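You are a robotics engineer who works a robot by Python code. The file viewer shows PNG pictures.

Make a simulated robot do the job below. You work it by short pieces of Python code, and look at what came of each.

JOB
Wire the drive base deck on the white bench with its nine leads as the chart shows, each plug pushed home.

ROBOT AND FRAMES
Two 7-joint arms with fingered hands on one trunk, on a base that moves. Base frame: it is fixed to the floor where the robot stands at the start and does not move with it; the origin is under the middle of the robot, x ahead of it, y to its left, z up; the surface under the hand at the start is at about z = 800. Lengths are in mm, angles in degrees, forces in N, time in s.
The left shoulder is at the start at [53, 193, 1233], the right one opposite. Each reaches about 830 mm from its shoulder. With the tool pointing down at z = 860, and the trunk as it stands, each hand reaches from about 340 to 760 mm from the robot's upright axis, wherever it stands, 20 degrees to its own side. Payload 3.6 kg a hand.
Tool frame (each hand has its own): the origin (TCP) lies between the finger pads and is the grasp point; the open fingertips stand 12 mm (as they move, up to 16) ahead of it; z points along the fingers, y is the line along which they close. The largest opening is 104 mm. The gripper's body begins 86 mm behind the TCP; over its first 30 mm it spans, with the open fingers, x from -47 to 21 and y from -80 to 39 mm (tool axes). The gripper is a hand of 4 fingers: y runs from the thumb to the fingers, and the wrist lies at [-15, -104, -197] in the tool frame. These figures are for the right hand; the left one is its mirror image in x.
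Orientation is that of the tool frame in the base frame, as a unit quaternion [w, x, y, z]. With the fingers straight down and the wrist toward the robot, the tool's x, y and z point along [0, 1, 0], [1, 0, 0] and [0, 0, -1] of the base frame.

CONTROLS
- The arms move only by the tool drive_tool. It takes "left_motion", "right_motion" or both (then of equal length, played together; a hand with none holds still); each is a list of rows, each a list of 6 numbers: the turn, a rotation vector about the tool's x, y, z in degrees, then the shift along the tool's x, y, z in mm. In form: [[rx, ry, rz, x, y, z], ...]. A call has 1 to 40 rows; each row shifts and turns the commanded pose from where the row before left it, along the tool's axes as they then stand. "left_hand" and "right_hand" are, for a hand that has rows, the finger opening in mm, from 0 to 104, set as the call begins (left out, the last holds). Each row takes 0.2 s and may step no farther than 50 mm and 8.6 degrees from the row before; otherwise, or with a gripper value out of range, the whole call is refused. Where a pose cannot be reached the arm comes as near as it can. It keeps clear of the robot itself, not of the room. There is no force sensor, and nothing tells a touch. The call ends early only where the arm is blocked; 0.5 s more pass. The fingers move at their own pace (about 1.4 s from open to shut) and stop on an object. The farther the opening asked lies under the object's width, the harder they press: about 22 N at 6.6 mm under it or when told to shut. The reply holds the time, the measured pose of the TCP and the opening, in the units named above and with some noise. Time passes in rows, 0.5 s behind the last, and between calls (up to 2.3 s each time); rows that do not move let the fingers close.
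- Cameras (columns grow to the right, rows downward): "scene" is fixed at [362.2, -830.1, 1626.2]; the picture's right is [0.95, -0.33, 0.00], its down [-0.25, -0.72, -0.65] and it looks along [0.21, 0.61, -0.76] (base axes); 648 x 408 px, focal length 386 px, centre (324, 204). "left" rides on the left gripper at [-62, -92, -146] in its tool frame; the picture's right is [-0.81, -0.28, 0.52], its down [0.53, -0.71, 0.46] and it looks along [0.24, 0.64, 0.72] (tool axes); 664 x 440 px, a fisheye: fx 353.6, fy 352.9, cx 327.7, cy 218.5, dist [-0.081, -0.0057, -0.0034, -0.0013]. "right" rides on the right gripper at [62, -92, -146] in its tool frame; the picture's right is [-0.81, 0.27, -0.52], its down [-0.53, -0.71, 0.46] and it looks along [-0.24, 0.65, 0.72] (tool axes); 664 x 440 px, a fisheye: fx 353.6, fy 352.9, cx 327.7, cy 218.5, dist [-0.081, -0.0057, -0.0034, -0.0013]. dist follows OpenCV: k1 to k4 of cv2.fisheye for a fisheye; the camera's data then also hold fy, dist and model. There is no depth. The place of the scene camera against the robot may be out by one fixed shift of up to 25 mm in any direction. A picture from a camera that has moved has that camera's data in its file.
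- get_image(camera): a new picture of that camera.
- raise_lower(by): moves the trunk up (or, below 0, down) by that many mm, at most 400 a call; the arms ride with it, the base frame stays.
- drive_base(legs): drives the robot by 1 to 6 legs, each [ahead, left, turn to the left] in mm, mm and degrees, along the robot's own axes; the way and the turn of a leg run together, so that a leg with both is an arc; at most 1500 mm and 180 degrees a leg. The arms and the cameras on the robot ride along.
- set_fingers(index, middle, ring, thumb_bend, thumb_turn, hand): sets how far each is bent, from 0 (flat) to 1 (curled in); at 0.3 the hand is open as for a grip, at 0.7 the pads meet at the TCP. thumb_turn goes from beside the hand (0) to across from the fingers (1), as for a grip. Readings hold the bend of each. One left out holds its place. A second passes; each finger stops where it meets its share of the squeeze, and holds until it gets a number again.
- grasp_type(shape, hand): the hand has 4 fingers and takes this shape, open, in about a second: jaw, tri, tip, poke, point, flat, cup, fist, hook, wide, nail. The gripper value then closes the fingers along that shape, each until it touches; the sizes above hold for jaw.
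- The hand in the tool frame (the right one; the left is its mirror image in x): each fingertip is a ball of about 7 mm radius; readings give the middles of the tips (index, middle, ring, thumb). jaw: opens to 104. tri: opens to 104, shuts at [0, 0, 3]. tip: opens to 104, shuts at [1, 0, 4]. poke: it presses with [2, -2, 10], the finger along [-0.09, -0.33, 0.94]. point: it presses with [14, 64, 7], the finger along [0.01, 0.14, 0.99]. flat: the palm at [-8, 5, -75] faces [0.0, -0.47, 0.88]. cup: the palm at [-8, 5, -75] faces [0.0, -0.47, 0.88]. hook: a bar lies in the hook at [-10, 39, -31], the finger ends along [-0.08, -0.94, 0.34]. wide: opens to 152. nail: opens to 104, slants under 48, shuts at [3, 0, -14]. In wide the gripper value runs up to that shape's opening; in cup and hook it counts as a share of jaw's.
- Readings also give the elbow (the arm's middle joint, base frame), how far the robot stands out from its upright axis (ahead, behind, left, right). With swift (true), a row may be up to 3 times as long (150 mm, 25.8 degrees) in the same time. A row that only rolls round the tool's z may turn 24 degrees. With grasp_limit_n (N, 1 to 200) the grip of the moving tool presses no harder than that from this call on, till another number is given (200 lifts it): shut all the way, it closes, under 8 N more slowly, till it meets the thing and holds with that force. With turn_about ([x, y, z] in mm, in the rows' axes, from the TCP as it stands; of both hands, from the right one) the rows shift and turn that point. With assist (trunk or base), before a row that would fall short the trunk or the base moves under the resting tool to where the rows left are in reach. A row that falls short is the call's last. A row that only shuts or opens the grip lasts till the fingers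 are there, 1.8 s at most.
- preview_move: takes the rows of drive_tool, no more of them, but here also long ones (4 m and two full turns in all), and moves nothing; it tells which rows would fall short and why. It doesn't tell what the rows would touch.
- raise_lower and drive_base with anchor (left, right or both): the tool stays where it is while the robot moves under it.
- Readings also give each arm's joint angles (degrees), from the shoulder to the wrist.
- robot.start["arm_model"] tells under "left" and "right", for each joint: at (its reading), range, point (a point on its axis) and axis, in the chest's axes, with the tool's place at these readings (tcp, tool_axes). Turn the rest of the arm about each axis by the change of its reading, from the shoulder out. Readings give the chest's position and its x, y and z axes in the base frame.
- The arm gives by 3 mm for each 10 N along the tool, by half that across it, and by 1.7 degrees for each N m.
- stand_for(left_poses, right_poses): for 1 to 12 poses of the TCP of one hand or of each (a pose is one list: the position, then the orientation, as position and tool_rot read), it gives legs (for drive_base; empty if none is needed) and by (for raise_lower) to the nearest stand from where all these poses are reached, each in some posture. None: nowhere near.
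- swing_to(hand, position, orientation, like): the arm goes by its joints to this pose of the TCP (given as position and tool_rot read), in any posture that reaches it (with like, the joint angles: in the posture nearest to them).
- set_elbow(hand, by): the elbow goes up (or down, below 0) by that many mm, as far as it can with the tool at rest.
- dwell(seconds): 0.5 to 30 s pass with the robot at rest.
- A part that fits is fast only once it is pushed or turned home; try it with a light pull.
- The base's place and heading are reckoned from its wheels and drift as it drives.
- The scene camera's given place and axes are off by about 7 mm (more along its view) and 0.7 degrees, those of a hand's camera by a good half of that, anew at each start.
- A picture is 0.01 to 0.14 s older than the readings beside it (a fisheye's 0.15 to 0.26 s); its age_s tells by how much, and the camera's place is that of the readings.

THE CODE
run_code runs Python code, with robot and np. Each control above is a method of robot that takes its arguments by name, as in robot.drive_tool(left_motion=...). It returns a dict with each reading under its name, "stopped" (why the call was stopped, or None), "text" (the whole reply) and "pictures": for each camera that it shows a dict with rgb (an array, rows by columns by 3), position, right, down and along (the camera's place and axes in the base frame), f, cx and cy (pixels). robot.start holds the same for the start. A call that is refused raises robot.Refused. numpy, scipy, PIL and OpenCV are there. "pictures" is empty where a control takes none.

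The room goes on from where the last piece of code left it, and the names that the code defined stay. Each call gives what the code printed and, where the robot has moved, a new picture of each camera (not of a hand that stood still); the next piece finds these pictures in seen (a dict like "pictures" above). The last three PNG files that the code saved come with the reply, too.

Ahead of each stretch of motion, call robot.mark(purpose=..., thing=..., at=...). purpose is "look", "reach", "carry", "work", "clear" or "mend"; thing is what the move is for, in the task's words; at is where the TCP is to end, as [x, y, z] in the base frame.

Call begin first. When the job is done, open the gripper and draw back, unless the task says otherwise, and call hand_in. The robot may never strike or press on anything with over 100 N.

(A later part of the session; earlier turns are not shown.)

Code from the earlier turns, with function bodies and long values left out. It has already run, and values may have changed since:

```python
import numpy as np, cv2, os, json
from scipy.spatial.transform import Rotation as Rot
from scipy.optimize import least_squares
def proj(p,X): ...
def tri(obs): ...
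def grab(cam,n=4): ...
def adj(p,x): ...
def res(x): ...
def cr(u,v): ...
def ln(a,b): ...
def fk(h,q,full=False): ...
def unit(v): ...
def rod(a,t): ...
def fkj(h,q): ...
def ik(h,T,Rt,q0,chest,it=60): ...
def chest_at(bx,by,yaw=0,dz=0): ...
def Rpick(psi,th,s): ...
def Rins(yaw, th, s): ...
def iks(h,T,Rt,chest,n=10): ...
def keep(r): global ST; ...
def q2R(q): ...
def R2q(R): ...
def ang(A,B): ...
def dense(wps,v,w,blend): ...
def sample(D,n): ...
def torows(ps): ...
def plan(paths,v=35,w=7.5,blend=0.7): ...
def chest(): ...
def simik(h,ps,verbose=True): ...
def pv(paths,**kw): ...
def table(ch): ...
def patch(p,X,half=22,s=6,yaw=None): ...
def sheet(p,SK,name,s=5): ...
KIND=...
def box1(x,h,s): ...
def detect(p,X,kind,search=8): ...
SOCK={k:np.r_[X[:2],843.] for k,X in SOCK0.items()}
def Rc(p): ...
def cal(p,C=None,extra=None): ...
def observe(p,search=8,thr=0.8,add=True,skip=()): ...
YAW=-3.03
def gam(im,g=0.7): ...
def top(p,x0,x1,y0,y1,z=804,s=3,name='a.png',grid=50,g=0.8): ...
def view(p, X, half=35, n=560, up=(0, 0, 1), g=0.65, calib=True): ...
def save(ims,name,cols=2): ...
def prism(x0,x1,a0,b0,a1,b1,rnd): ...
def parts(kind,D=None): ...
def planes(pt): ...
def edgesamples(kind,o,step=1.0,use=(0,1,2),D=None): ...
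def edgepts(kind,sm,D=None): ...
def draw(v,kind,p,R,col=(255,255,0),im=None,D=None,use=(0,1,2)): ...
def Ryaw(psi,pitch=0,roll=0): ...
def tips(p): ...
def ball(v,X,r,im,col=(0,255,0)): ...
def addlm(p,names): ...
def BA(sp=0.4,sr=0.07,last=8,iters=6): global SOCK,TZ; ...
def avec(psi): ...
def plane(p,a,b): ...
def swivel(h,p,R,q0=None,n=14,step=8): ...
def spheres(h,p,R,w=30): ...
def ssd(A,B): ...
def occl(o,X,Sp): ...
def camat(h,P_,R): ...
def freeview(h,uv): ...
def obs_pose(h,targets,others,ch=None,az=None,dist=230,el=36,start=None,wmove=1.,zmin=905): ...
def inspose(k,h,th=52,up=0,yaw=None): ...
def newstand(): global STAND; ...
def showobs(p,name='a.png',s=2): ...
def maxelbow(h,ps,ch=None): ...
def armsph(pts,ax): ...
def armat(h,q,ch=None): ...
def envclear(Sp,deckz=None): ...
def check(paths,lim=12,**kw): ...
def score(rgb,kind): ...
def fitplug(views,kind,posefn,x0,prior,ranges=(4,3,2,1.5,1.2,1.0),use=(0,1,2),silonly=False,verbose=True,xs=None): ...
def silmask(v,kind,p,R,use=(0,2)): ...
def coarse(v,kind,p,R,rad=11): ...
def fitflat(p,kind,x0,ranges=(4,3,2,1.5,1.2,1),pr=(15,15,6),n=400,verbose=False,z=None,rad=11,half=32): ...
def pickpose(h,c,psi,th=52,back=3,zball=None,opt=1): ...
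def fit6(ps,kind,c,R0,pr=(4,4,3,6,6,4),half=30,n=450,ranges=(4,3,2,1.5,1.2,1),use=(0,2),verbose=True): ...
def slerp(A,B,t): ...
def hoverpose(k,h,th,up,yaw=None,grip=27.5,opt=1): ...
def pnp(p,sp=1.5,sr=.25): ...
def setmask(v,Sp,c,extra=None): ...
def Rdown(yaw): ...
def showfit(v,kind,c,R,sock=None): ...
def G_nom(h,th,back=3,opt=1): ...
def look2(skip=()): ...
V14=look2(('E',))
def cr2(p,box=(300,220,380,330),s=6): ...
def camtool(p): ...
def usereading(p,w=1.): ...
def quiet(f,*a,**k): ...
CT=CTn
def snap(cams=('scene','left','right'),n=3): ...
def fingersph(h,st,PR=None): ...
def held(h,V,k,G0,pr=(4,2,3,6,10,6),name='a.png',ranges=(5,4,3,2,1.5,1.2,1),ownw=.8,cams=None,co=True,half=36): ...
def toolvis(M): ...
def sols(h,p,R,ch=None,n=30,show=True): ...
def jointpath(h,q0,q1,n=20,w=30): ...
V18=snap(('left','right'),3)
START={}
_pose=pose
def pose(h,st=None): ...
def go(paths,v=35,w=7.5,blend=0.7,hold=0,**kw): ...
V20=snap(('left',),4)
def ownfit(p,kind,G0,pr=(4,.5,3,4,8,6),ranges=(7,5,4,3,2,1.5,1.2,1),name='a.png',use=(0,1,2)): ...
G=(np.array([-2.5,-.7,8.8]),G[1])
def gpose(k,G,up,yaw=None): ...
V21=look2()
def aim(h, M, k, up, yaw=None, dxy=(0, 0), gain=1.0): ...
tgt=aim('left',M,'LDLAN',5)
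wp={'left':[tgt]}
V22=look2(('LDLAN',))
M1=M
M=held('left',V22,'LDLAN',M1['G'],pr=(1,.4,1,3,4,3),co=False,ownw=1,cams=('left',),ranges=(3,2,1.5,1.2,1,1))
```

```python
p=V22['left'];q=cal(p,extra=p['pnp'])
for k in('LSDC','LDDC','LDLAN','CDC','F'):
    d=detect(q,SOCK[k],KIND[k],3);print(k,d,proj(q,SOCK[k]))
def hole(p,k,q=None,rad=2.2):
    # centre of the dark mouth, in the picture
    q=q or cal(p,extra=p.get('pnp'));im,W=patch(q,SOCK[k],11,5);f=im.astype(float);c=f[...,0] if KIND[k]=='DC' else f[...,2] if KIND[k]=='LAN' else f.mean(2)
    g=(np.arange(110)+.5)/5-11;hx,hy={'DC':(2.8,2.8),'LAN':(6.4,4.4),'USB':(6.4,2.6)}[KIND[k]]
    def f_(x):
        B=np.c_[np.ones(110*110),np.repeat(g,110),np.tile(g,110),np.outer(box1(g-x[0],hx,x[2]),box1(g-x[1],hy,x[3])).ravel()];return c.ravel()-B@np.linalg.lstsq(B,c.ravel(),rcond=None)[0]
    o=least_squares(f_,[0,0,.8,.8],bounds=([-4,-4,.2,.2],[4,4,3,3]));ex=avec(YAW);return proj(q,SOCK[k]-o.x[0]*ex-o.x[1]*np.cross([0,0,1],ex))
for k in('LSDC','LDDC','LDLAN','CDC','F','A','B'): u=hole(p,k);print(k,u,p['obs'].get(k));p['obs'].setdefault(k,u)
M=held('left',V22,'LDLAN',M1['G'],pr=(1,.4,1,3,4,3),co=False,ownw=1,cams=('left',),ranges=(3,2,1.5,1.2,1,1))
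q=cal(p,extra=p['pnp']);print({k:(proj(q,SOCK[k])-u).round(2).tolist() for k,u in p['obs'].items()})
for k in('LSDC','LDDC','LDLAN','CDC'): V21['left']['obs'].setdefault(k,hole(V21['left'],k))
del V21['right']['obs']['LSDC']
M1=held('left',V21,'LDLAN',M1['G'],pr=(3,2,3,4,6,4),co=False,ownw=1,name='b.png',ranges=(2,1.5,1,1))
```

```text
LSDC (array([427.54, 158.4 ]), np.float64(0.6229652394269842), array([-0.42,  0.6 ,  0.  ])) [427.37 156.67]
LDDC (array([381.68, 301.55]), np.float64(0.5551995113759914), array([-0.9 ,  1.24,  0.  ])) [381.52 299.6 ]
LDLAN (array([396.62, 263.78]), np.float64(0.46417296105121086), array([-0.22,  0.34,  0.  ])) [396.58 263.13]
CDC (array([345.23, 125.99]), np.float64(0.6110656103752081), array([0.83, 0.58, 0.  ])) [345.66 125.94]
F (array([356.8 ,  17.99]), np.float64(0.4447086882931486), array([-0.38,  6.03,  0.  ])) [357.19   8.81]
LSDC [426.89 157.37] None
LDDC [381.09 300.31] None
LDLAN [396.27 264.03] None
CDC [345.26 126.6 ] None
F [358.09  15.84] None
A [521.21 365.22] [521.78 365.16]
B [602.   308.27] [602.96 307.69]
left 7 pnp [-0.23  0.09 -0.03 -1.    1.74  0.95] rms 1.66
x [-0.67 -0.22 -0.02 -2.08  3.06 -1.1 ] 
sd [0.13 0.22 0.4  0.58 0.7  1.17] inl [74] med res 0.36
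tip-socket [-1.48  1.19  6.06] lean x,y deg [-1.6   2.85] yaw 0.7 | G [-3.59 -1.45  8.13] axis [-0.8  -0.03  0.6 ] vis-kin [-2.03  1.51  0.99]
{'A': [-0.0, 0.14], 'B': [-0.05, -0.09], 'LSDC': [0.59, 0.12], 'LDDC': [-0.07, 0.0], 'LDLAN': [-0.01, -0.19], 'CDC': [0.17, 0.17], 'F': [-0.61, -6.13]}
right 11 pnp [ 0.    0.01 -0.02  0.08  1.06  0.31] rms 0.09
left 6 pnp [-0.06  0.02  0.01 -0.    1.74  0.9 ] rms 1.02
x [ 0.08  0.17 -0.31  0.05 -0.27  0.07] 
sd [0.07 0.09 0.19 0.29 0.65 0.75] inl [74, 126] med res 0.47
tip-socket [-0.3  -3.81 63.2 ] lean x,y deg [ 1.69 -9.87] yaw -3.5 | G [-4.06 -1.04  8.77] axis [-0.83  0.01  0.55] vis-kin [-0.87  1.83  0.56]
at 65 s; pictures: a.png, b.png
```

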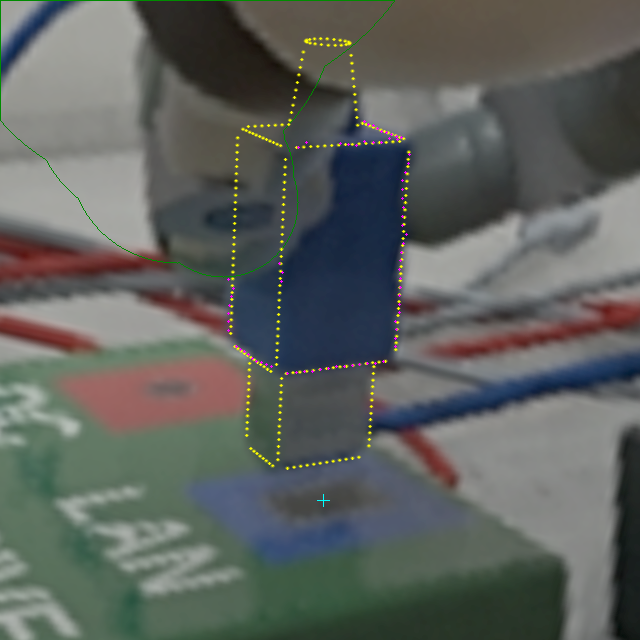

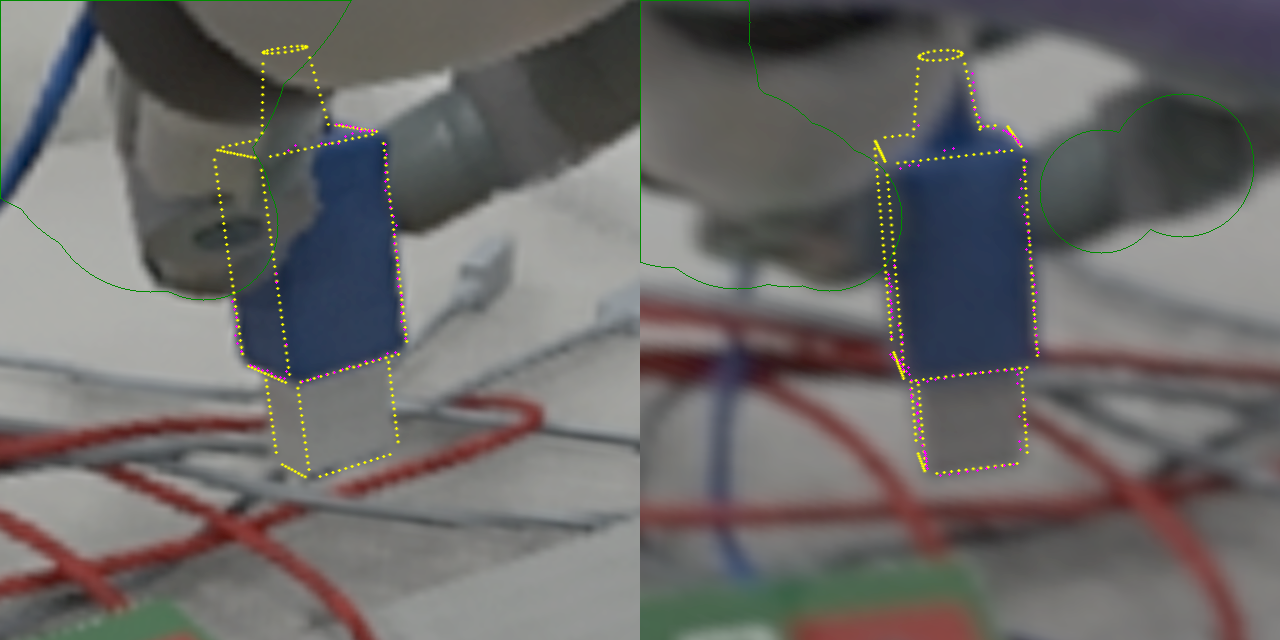

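```python
ims=[cr2(V['left'],(290,230,410,330),5) for V in (V14,V20,V21,V22)]
for im in ims:
    for y in range(0,500,50):
        for x in range(0,600,50): cv2.circle(im,(x,y),1,(255,255,0),-1)
save(ims,'a.png',2)
def shift(a,b,box):
    x0,y0,x1,y1=box;f=lambda p:cv2.GaussianBlur(cv2.resize(p['rgb'].astype(np.float32).mean(2),None,fx=4,fy=4,interpolation=cv2.INTER_CUBIC),(0,0),2)
    g=lambda im:np.hypot(cv2.Sobel(im,-1,1,0),cv2.Sobel(im,-1,0,1))/(cv2.GaussianBlur(im,(0,0),15)+5)
    A,B=g(f(a)),g(f(b));c=cv2.matchTemplate(B[4*y0-24:4*y1+24,4*x0-24:4*x1+24],A[4*y0:4*y1,4*x0:4*x1],cv2.TM_CCOEFF_NORMED);i,j=np.unravel_index(c.argmax(),c.shape);return (j-24)/4,(i-24)/4,round(float(c.max()),2)
for V in (V20,V21,V22): print(shift(V14['left'],V['left'],(305,278,335,320)))
c=camat('left',np.zeros(3),np.eye(3));print(proj(c,np.array([[0,-25,-12],[0,-24,-12.]])))
```

```text
(np.float64(0.0), np.float64(0.0), 0.82)
(np.float64(0.0), np.float64(-0.25), 0.76)
(np.float64(-0.25), np.float64(-0.25), 0.76)
[[328.27 320.56]
 [327.66 318.72]]
at 65 s; pictures: a.png
```

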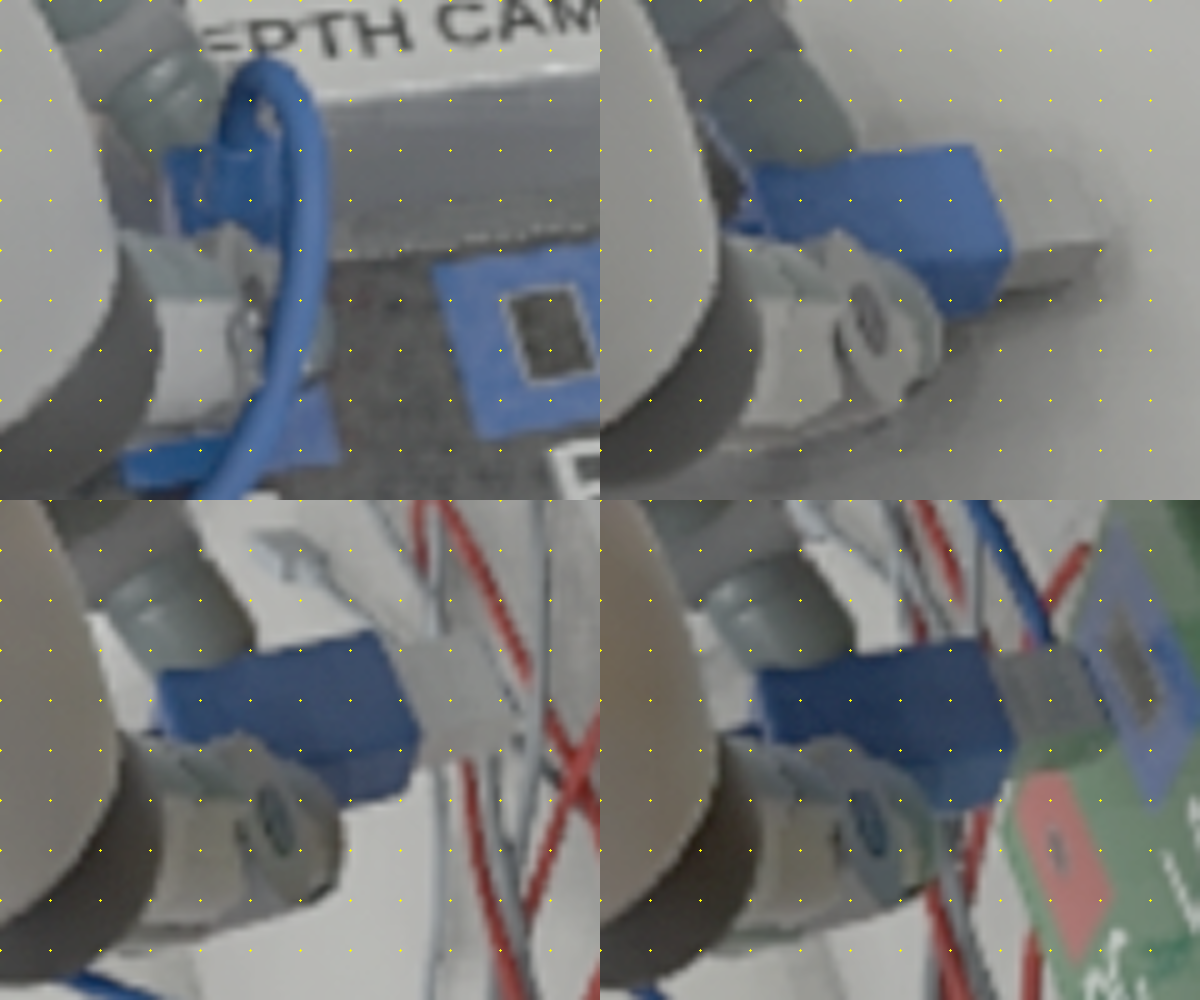

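```python
ims=[]
for p in (V22['left'],V21['left'],V18['left']):
    if 'pnp' not in p: pnp(p)
    q=cal(p,extra=p['pnp']);c0=SOCK['E']+[0,0,12.5];v=view(q,c0,26,420,calib=False);d=unit(c0-q['position']);R0=Rdown(YAW);v['use']=(0,)
    pf=lambda x,i:(c0+x[0]*d+x[1]*v['right']+x[2]*v['down'],R0,None)
    x=fitplug([v],'LAN',pf,np.zeros(3),[20,2,2],ranges=(3,2,1.5,1,1));print('dist',np.linalg.norm(c0-q['position']));ims.append(showfit(v,'LAN',*pf(x,0)[:2]))
save(ims,'b.png',3)
del V22['left']['obs']['F']
for gy in(-1.05,-.45,.1):
    d=unit(M['G'][0]-CT['left'][0]);Gc=M['G'][0]+d*(gy-M['G'][0][1])/d[1]
    Mx=held('left',V22,'LDLAN',(Gc,M['G'][1]),pr=(1,.05,1,3,4,3),co=False,ownw=1,cams=('left',),ranges=(2,1.5,1,1))
Mf=held('left',V22,'LDLAN',M['G'],pr=(9,9,9,3,4,3),co=False,ownw=1,cams=('left',),ranges=(2,1.5,1,1,1))
```

```text
x [-1.39  0.28 -0.57] 
sd [1.05 0.04 0.11] inl [77] med res 0.27
dist 219.08577552072643
x [-4.98  0.11 -0.11] 
sd [1.54 0.05 0.15] inl [67] med res 0.25
dist 256.776986016089
left 8 pnp [-0.01  0.    0.05  0.32 -0.08 -0.83] rms 0.05
x [-9.37  0.34  0.19] 
sd [2.25 0.07 0.14] inl [60] med res 0.25
dist 282.6588665035114
left 6 pnp [-0.08  0.14 -0.05 -0.94  1.74  0.55] rms 0.12
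x [-0.03 -0.01  0.21 -0.55 -0.22 -0.9 ] 
sd [0.07 0.05 0.14 0.59 0.7  1.25] inl [78] med res 0.40
tip-socket [-1.26  1.75  5.85] lean x,y deg [-2.21  2.8 ] yaw 1.6 | G [-3.43 -1.07  8.62] axis [-0.8  -0.04  0.6 ] vis-kin [-1.93  1.57  0.9 ]
left 6 pnp [-0.08  0.14 -0.05 -0.94  1.74  0.55] rms 0.12
x [ 0.01 -0.01  0.33 -0.35 -0.43 -2.55] 
sd [0.07 0.05 0.14 0.63 0.72 1.44] inl [76] med res 0.46
tip-socket [-0.6   2.61  5.54] lean x,y deg [-2.01  2.58] yaw 3.3 | G [-3.14 -0.48  9.58] axis [-0.8  -0.03  0.6 ] vis-kin [-1.93  1.57  0.9 ]
left 6 pnp [-0.08  0.14 -0.05 -0.94  1.74  0.55] rms 0.12
x [ 0.06 -0.01  0.47 -0.39 -1.18 -2.57] 
sd [0.08 0.05 0.14 0.7  0.84 1.43] inl [73] med res 0.46
tip-socket [-0.1   3.12  5.23] lean x,y deg [-2.09  1.82] yaw 3.3 | G [-2.92  0.06 10.43] axis [-0.81 -0.04  0.59] vis-kin [-1.93  1.57  0.9 ]
left 6 pnp [-0.08  0.14 -0.05 -0.94  1.74  0.55] rms 0.12
x [-0.09 -0.16  0.28 -0.22  0.04 -0.16] 
sd [0.17 0.3  0.5  0.55 0.68 1.14] inl [75] med res 0.35
tip-socket [-1.67  1.07  6.07] lean x,y deg [-1.87  3.04] yaw 0.9 | G [-3.68 -1.62  7.86] axis [-0.8  -0.03  0.6 ] vis-kin [-1.93  1.57  0.9 ]
at 65 s; pictures: b.png, a.png
```

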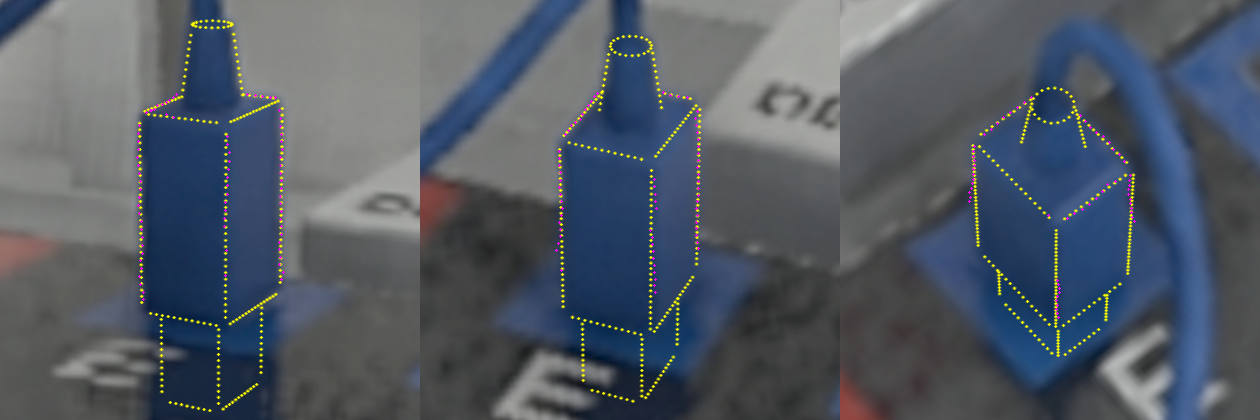

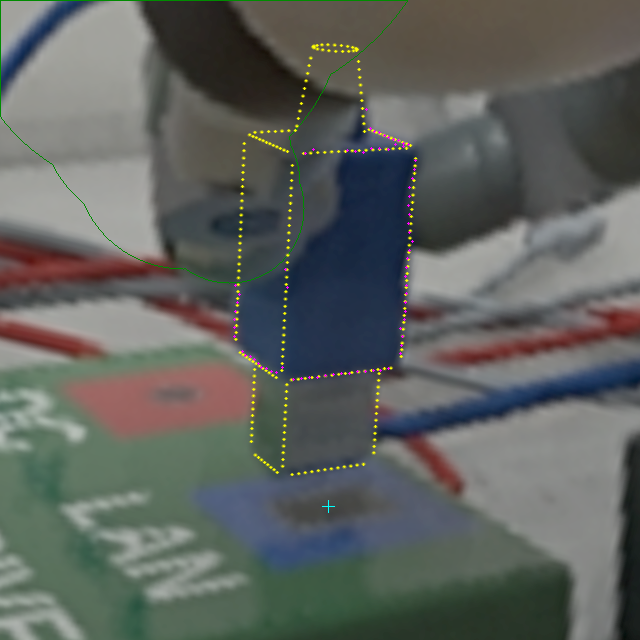

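```python
d=unit(M['G'][0]-CT['left'][0]);Gc=M['G'][0]+d*(-.7-M['G'][0][1])/d[1]
M=held('left',V22,'LDLAN',(Gc,M['G'][1]),pr=(1,.05,1,3,4,2),co=False,ownw=1,cams=('left',),ranges=(2,1.5,1,1))
t1=aim('left',M,'LDLAN',2.5,gain=.9);t2=(t1[0]-[0,0,7],t1[1])
robot.mark(purpose='work',thing='blue LAN plug into LEFT DRIVE LAN',at=(t1[0]-[0,0,14.5]).tolist())
r=go({'left':[t1,t2]},v=2.2,w=2,hold=1);print(ST['left_fingertips'])
```

```text
left 6 pnp [-0.08  0.14 -0.05 -0.94  1.74  0.55] rms 0.12
x [ 0.01 -0.01  0.28 -0.27 -0.53 -0.59] 
sd [0.07 0.05 0.14 0.64 0.75 1.19] inl [77] med res 0.36
tip-socket [-0.81  2.17  5.64] lean x,y deg [-1.94  2.47] yaw 1.3 | G [-3.27 -0.73  9.19] axis [-0.8  -0.03  0.6 ] vis-kin [-1.93  1.57  0.9 ]
left at [603.8 -33.5 868.9] err [ 0.32 -2.75  1.57] 0.49 deg w 10.9 q [  30.   27.  -40.  118.  -39. -100.   14.] elbow [295.2, 22.5, 949.0] t 66.8
[[0.5, 13.0, 3.8], [8.5, -3.2, -59.0], [25.3, -5.4, -65.7], [0.3, -11.0, 2.6]]
at 67 s; pictures: scene, left, a.png
```

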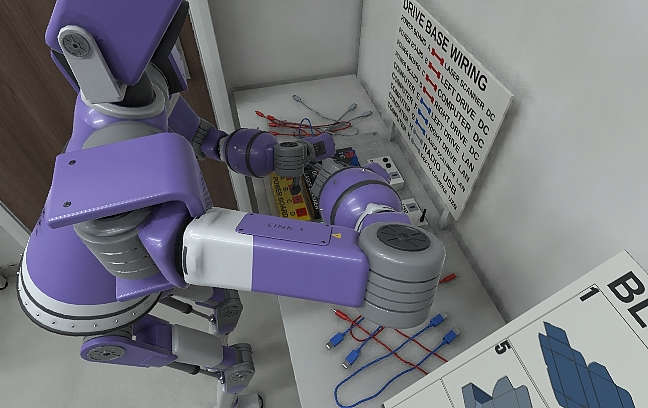

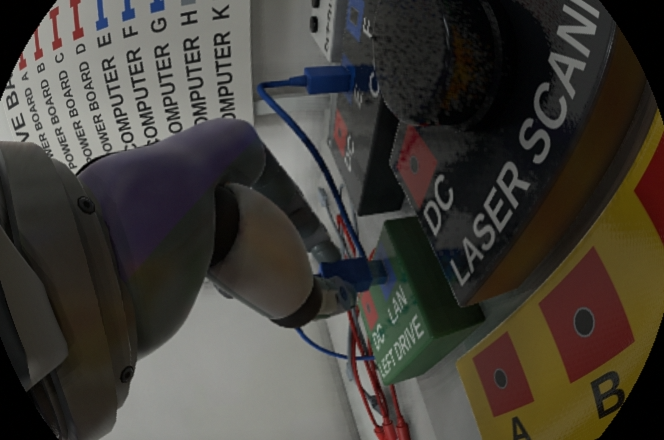

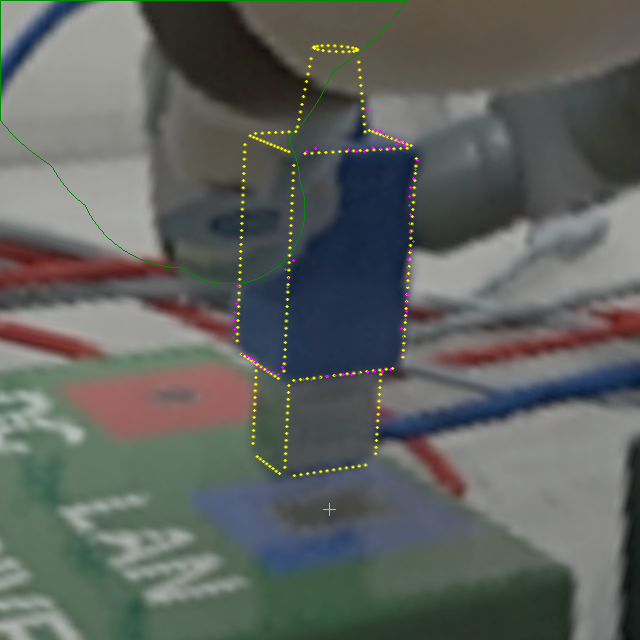

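```python
def lookown(h,ks,skip=()):
    V=snap((h,),4);p=V[h];observe(p,4,thr=.8,add=False,skip=skip);quiet(pnp,p)
    for k in ks: p['obs'].setdefault(k,hole(p,k))
    return V
V23=lookown('left',('LSDC','LDDC','CDC','A','B'),('LDLAN',))
M2=held('left',V23,'LDLAN',M['G'],pr=(2,.1,2,4,8,3),co=False,ownw=1,cams=('left',),ranges=(4,3,2,1.5,1,1))
save([view(cal(V23['left'],extra=V23['left']['pnp']),SOCK['LDLAN']+[0,0,12],28,700,calib=False,g=.5)],'b.png',1)
```

```text
left 5 pnp [-0.08  0.2  -0.01  0.45  1.64  1.07] rms 0.15
x [-0.92 -0.03  0.83 -0.16  3.06 -1.52] 
sd [0.08 0.1  0.2  0.63 0.61 1.33] inl [64] med res 0.34
tip-socket [ 0.21 -0.41 -1.64] lean x,y deg [-0.2   3.62] yaw 2.0 | G [-3.03 -0.77  7.98] axis [-0.77 -0.03  0.64] vis-kin [-0.   1.7  0.3]
at 67 s; pictures: a.png, b.png
```

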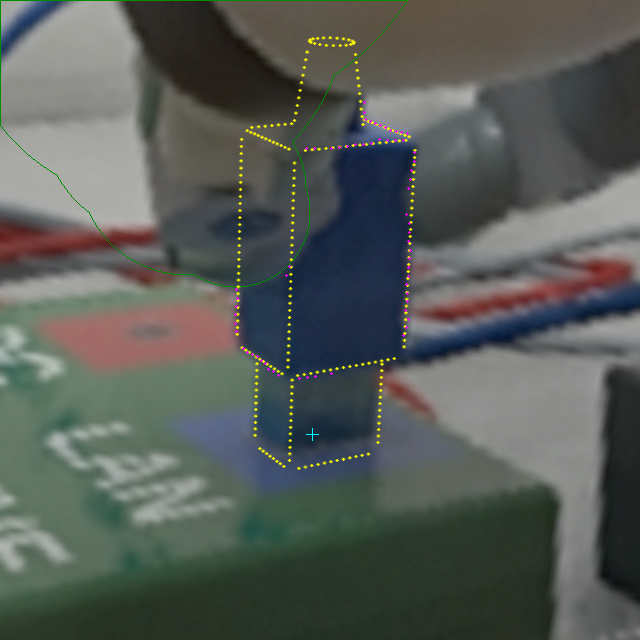

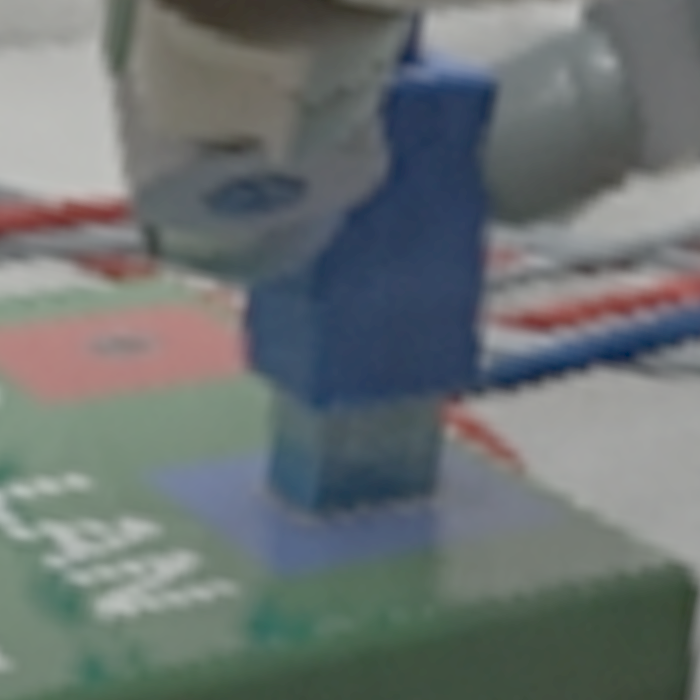

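```python
p0,R0=pose('left');Rz=rod([0,0,1],np.radians(-1.5))@R0
r=go({'left':[(p0+[0,1.3,0.3],Rz),(p0+[0,1.4,-1.5],Rz)]},v=1,w=1,hold=2);print(ST['left_fingertips'])
V24=lookown('left',('LSDC','LDDC','CDC','A','B'),('LDLAN',))
M3=held('left',V24,'LDLAN',M2['G'],pr=(2,.1,2,4,8,3),co=False,ownw=1,cams=('left',),ranges=(4,3,2,1.5,1,1))
save([view(cal(V24['left'],extra=V24['left']['pnp']),SOCK['LDLAN']+[0,0,12],28,700,calib=False,g=.5)],'b.png',1);print(toolvis(M3)-pose('left')[0])
```

```text
left at [605.  -31.2 865.2] err [ 1.52 -1.85 -0.63] 0.25 deg w 10.9 q [ 29.  28. -40. 118. -38. -98.  14.] elbow [292.2, 27.1, 950.7] t 68.9
[[-2.4, 13.0, 4.8], [8.4, -2.1, -60.0], [25.3, -5.4, -65.7], [-0.9, -12.9, 2.7]]
left 5 pnp [ 0.01  0.07 -0.03 -1.2   1.92  1.07] rms 0.35
x [ 0.63 -0.05 -0.35  0.29 -4.   -0.05] 
sd [0.09 0.1  0.19 0.74 0.81 1.39] inl [52] med res 0.32
tip-socket [ 0.56  0.71 -5.73] lean x,y deg [-0.07 -0.43] yaw 0.2 | G [-3.29 -0.83  8.65] axis [-0.81 -0.03  0.58] vis-kin [-1.01  1.84  0.57]
[ 0.5  -0.01 -0.06]
at 69 s; pictures: scene, a.png, b.png
```

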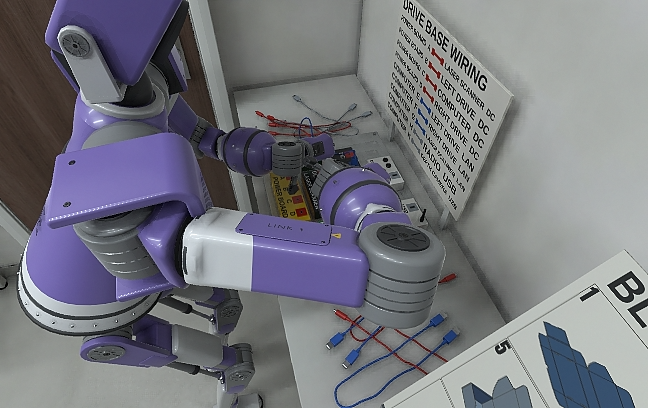

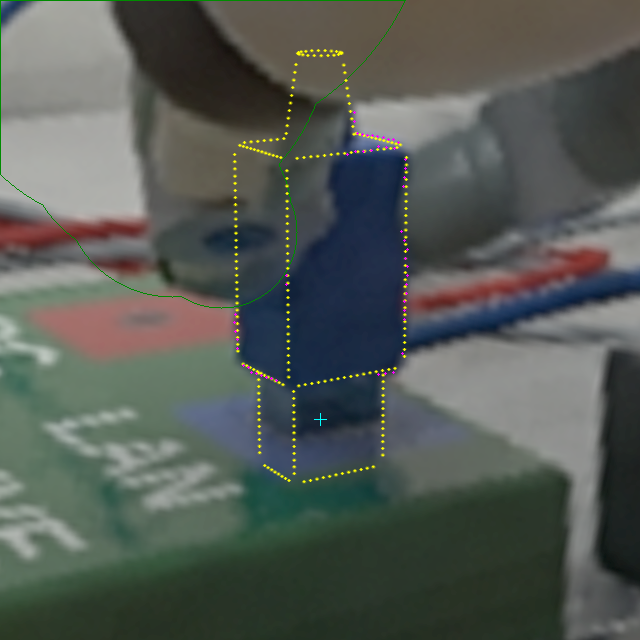

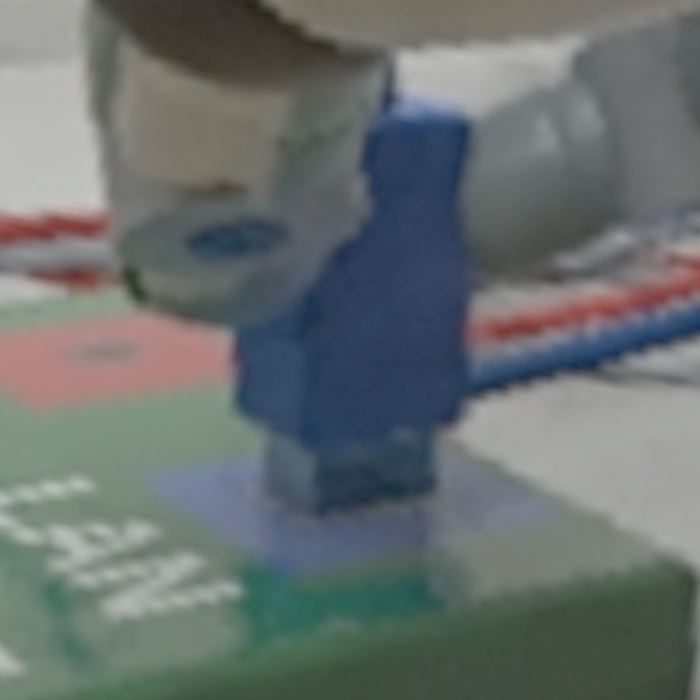

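```python
p0,R0=pose('left')
r=go({'left':[(p0+[0,0,-11],R0)]},v=2.8,w=2,hold=1)
Vp=lookown('left',('LSDC','LDDC','A','B'),('LDLAN',))
r=go({'left':[(p0+[0,0,-4.6],R0)]},v=3.5,w=2,hold=2);print(ST['left_fingertips'])
V25=lookown('left',('LSDC','LDDC','A','B'),('LDLAN',))
for V in (Vp,V25): M4=held('left',V,'LDLAN',M3['G'],pr=(2,.1,2,3,3,3),co=False,ownw=1,cams=('left',),ranges=(3,2,1.5,1,1));print(toolvis(M4))
print(pose('left')[0])
save([view(cal(V['left'],extra=V['left']['pnp']),SOCK['LDLAN']+[0,0,12],28,600,calib=False,g=.5) for V in (Vp,V25)],'b.png',2)
```

```text
left at [604.7 -32.4 857. ] err [ 1.22 -3.05  2.17] 0.32 deg w 10.9 q [ 29.  28. -40. 117. -38. -97.  16.] elbow [288.7, 25.3, 951.0] t 70.5
left at [604.5 -31.3 859. ] err [ 1.02 -1.95 -2.23] 0.34 deg w 10.9 q [ 29.  28. -40. 118. -38. -98.  15.] elbow [290.7, 25.8, 949.5] t 71.8
[[-1.3, 12.0, 3.0], [8.5, -2.7, -59.0], [25.3, -5.4, -65.7], [-1.8, -11.6, 3.6]]
left 4 pnp [ 0.91 -0.05 -0.1  -0.68  2.27 -1.4 ] rms 0.26
x [-0.47 -0.01  0.28 -0.29 -0.94  1.65] 
sd [0.42 0.1  0.21 1.56 2.42 0.94] inl [31] med res 0.26
tip-socket [  0.47   0.59 -12.3 ] lean x,y deg [-0.1  -0.36] yaw -1.5 | G [-3.07 -0.83  8.15] axis [-0.82 -0.04  0.57] vis-kin [-0.81  3.04  1.65]
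[603.89 -29.36 858.65]
left 4 pnp [ 1.12 -0.2   0.16 -0.37  2.   -2.19] rms 1.09
x [ 0.08 -0.01  0.47  2.19  0.33 -0.22] 
sd [0.09 0.1  0.2  0.77 0.8  1.16] inl [48] med res 0.25
tip-socket [  0.76   2.11 -10.47] lean x,y deg [2.12 0.82] yaw 0.5 | G [-3.62 -0.85  8.32] axis [-0.81  0.01  0.59] vis-kin [-1.21  3.14  2.  ]
[603.29 -28.16 861.  ]
[603.48 -29.35 861.23]
at 72 s; pictures: scene, left, a.png, b.png
```

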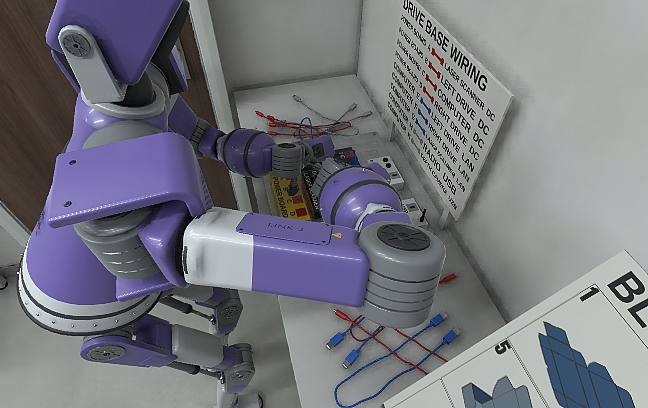

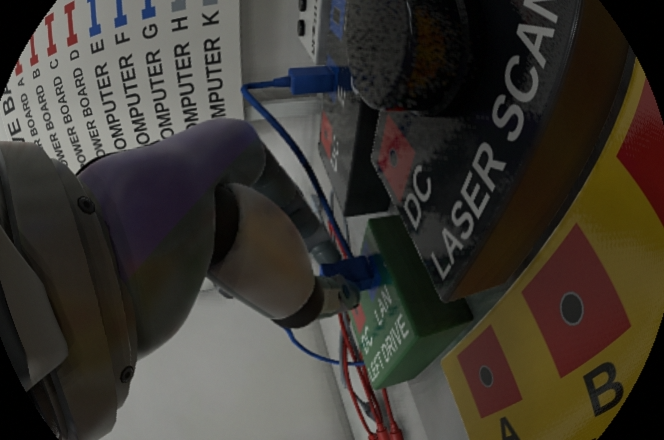

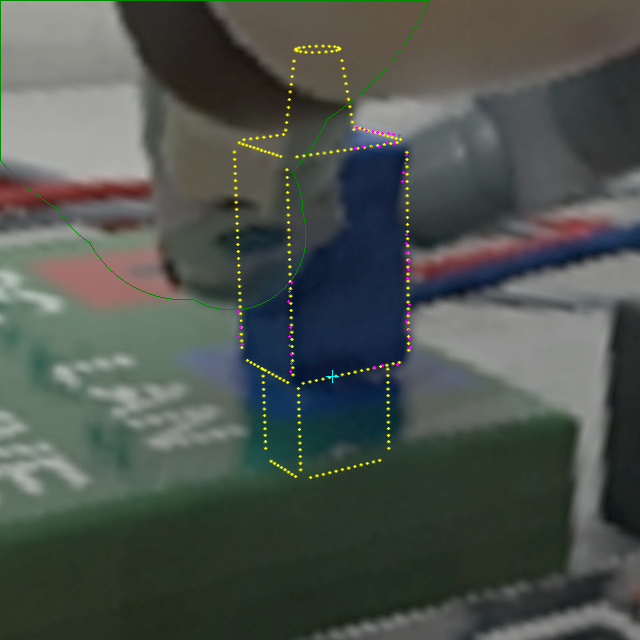

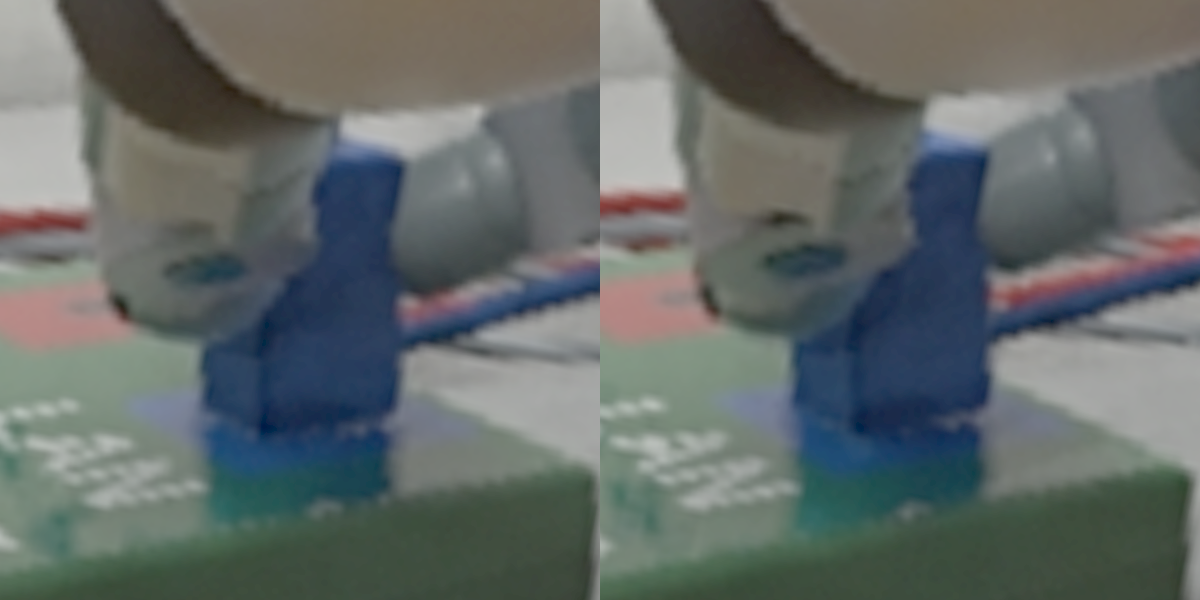

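```python
ims=[]
for V in (Vp,V25):
    p=V['left'];p['obs']={};p.pop('pnp',None);p['pnp']=np.array([0,0,0,-1,1.8,1.]);
    for it in range(2):
        for k in('LSDC','A','B'): p['obs'][k]=hole(p,k)
        quiet(pnp,p)
    M4=held('left',V,'LDLAN',M3['G'],pr=(2,.1,2,3,3,3),co=False,ownw=1,cams=('left',),ranges=(3,2,1.5,1,1));print(toolvis(M4))
    v=view(cal(p,extra=p['pnp']),SOCK['LDLAN']+[0,0,10],22,660,calib=False,g=.45);ims.append(v['rgb'])
def trk(A,B,box,m=25):
    x0,y0,x1,y1=box;f=lambda im:cv2.GaussianBlur(im.astype(np.float32),(0,0),2)
    c=cv2.matchTemplate(f(B)[y0-m:y1+m,x0-m:x1+m],f(A)[y0:y1,x0:x1],cv2.TM_CCOEFF_NORMED);i,j=np.unravel_index(c.argmax(),c.shape);return (j-m)/15,(i-m)/15,round(float(c.max()),2)
print('top',trk(*ims,(385,70,490,160)),'module',trk(*ims,(470,480,630,600)),trk(*ims,(30,430,180,560)))
save(ims,'b.png',2)
```

```text
left 3 pnp [ 0.61 -0.03  0.23 -0.48  1.75 -0.81] rms 0.02
x [ 1.64 -0.01  0.36 -0.42 -0.69  1.85] 
sd [0.14 0.1  0.23 1.07 1.98 0.92] inl [42] med res 0.23
tip-socket [ -0.31   0.37 -14.66] lean x,y deg [-0.24 -0.4 ] yaw -1.4 | G [-4.83 -0.9   9.32] axis [-0.82 -0.04  0.57] vis-kin [-1.51  2.95  1.42]
[603.19 -29.45 858.42]
left 3 pnp [ 1.01 -0.27  0.35 -0.38  1.61 -2.08] rms 0.03
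x [ 0.06 -0.01  0.47  2.09  0.46 -0.21] 
sd [0.09 0.1  0.2  0.76 0.79 1.14] inl [48] med res 0.26
tip-socket [  0.27   2.   -10.48] lean x,y deg [2.11 0.86] yaw 0.7 | G [-3.61 -0.85  8.3 ] axis [-0.81  0.01  0.59] vis-kin [-1.69  3.04  1.98]
[602.81 -28.26 860.98]
top (np.float64(-1.4), np.float64(-0.8666666666666667), 0.97) module (np.float64(0.3333333333333333), np.float64(-0.26666666666666666), 0.98) (np.float64(-0.5333333333333333), np.float64(-0.26666666666666666), 0.94)
at 72 s; pictures: a.png, b.png
```

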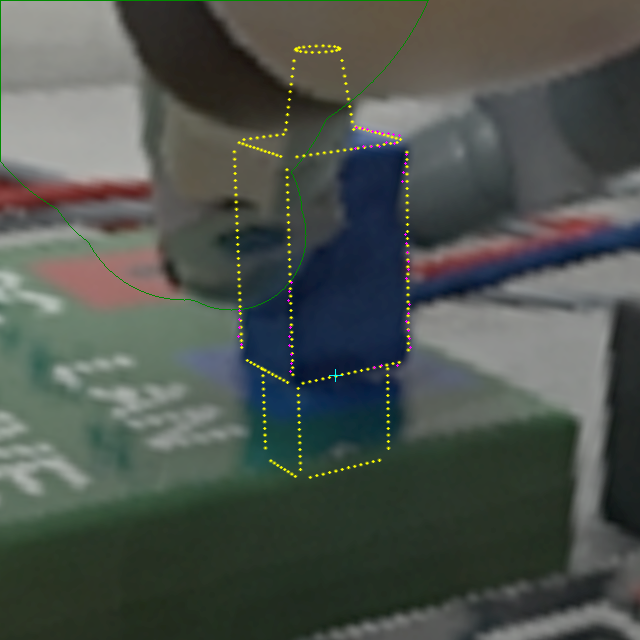

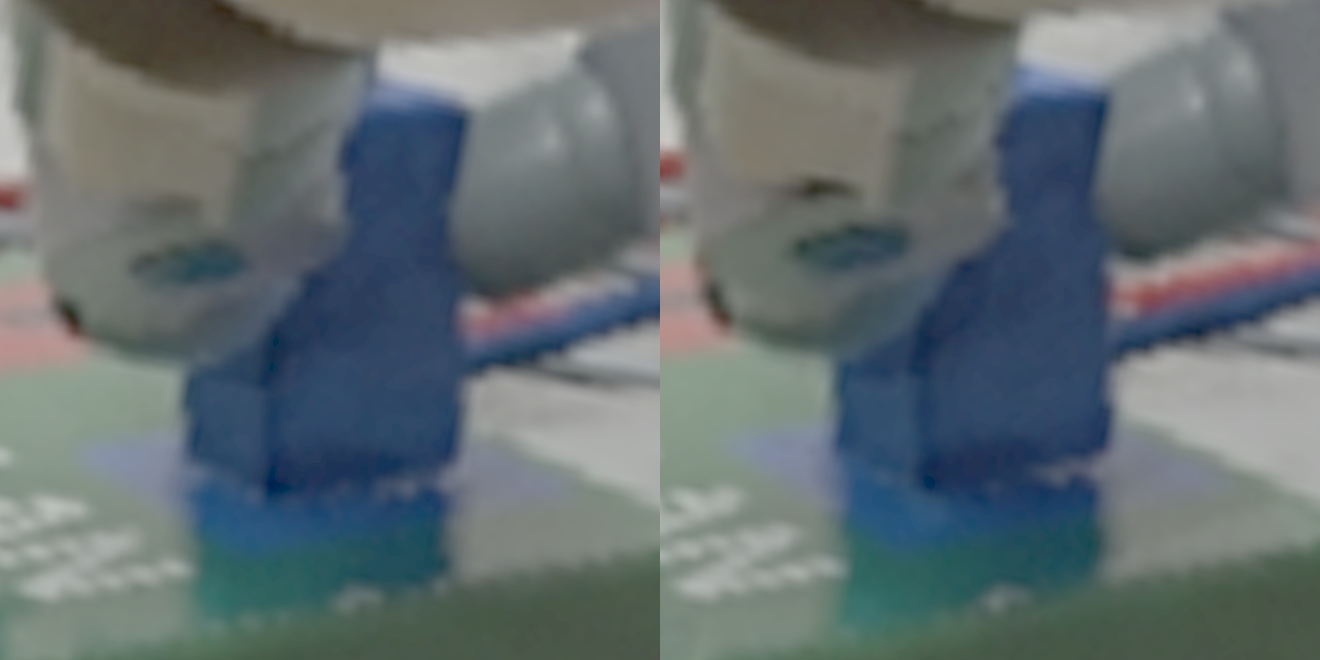

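```python
p0,R0=pose('left')
r=go({'left':[(p0+[0.5,-.3,2.2],R0)]},v=2.2,w=2,hold=2);print(ST['left_fingertips'])
V26=snap(('left',),4);p=V26['left'];p['obs']={};p['pnp']=np.array([0,0,0,-1,1.8,1.])
for it in range(2):
    for k in('LSDC','A','B'): p['obs'][k]=hole(p,k)
    pnp(p)
M5=held('left',V26,'LDLAN',M4['G'],pr=(2,.1,2,3,3,3),co=False,ownw=1,cams=('left',),ranges=(3,2,1.5,1,1));print(toolvis(M5),pose('left')[0])
v=view(cal(p,extra=p['pnp']),SOCK['LDLAN']+[0,0,10],22,660,calib=False,g=.45);ims.append(v['rgb']);save(ims,'b.png',3)
```

```text
left at [604.5 -31.5 861.5] err [ 0.52 -1.85 -1.93] 0.34 deg w 10.3 q [ 29.  28. -40. 118. -38. -98.  15.] elbow [290.7, 25.8, 949.5] t 73.1
[[-1.3, 12.0, 3.0], [8.5, -2.7, -59.0], [25.3, -5.4, -65.7], [-2.3, -12.7, 2.6]]
left 3 pnp [ 0.64 -0.11  0.21  0.4   2.15 -1.75] rms 0.03
left 3 pnp [ 0.68 -0.13  0.21  0.37  2.16 -1.86] rms 0.03
left 3 pnp [ 0.68 -0.13  0.21  0.37  2.16 -1.86] rms 0.03
x [ 0.98 -0.02 -0.68  0.78 -1.22 -0.45] 
sd [0.1  0.1  0.23 0.96 0.83 1.64] inl [42] med res 0.26
tip-socket [ 0.92  1.92 -9.83] lean x,y deg [ 2.7  -0.68] yaw 1.1 | G [-4.   -0.85  9.43] axis [-0.82  0.02  0.57] vis-kin [-1.32  3.16  1.12]
[603.18 -28.34 862.62] [603.98 -29.65 863.43]
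at 73 s; pictures: scene, a.png, b.png
```

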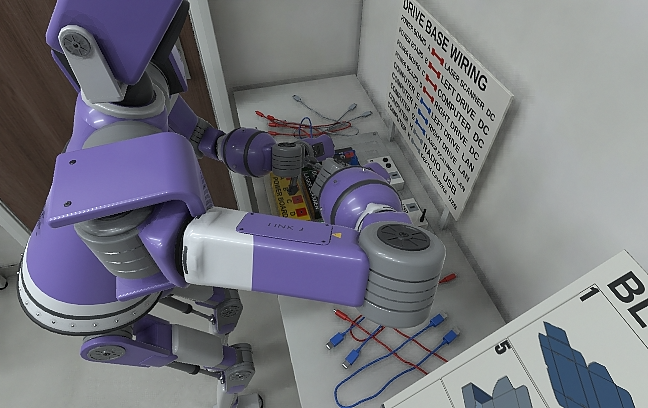

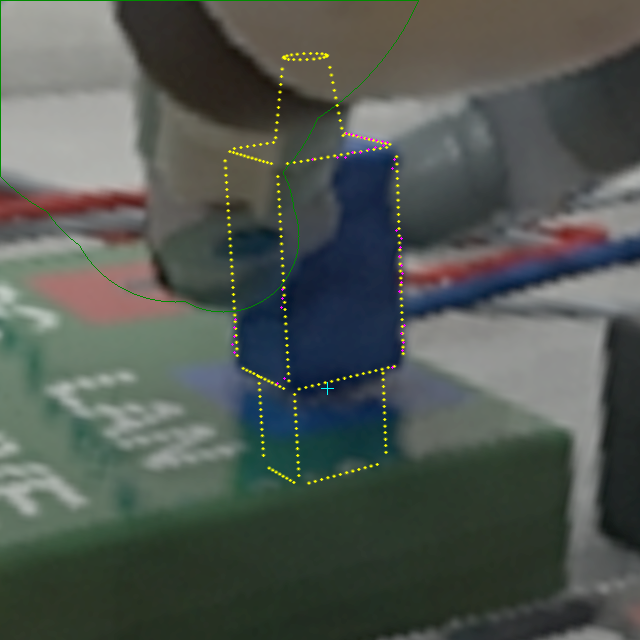

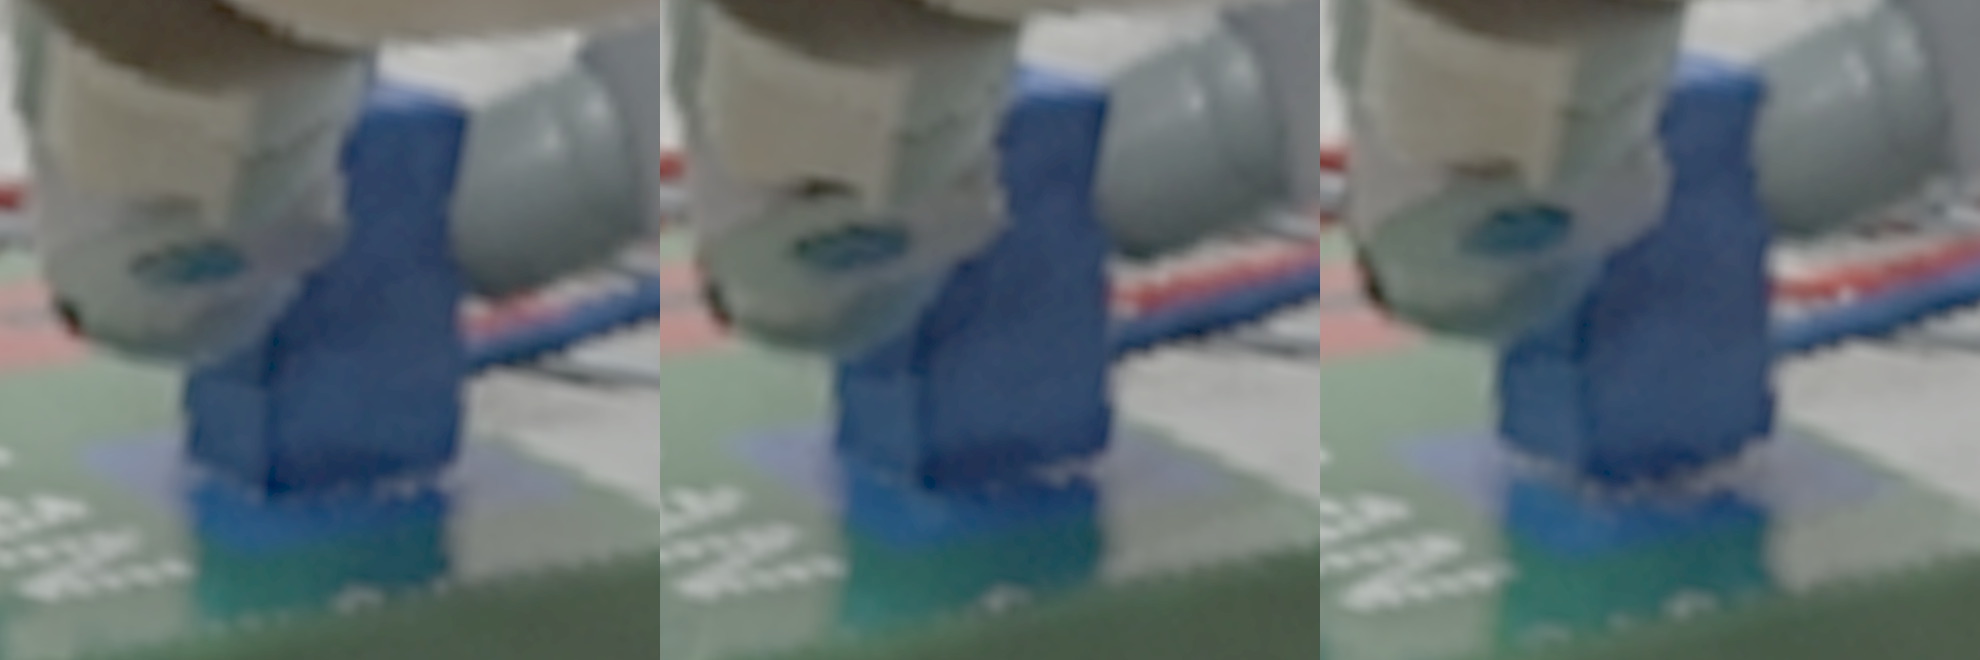

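```python
def ownlook(h,k,ks,G,ex0,name='b.png',pr=(2,.1,2,3,3,3)):
    V=snap((h,),4);p=V[h];p['obs']={};p['pnp']=np.array(ex0,float)
    for it in range(2):
        for kk in ks: p['obs'][kk]=hole(p,kk)
        quiet(pnp,p)
    M=held(h,V,k,G,pr=pr,co=False,ownw=1,cams=(h,),ranges=(3,2,1.5,1,1));print('tool',toolvis(M),'cmd',pose(h)[0],'reading-cmd',_pose(h)[0]-pose(h)[0])
    return V,M,view(cal(p,extra=p['pnp']),SOCK[k]+[0,0,10],22,660,calib=False,g=.45)['rgb']
p0,R0=pose('left')
r=go({'left':[(p0+[0.3,0,2.5],R0)]},v=2.2,w=2,hold=2);print(ST['left_fingertips'])
V27,M6,im=ownlook('left','LDLAN',('LSDC','A','B'),M5['G'],[0,0,0,0,2,0]);ims.append(im);save(ims[-2:],'b.png',2)
```

```text
left at [603.7 -31.7 867. ] err [-0.58 -2.05  1.07] 0.14 deg w 11.0 q [ 29.  28. -40. 118. -38. -98.  14.] elbow [289.9, 28.0, 950.1] t 74.7
[[-1.2, 12.8, 4.5], [8.5, -2.7, -59.0], [25.3, -5.4, -65.7], [0.3, -13.4, 2.1]]
left 3 pnp [ 0.61 -0.03  0.18  0.24  2.1  -1.6 ] rms 0.03
x [-1.88 -0.05  0.09 -1.68  0.59 -2.05] 
sd [0.08 0.1  0.19 0.69 0.68 1.67] inl [57] med res 0.29
tip-socket [ 1.    1.26 -3.26] lean x,y deg [ 1.22 -0.1 ] yaw 3.1 | G [-2.51 -0.94  8.28] axis [-0.81 -0.01  0.58] vis-kin [0.31 2.52 0.34]
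tool [604.01 -29.18 867.34] cmd [604.28 -29.65 865.93] reading-cmd [-0.58 -2.05  1.07]
at 75 s; pictures: scene, left, a.png, b.png
```

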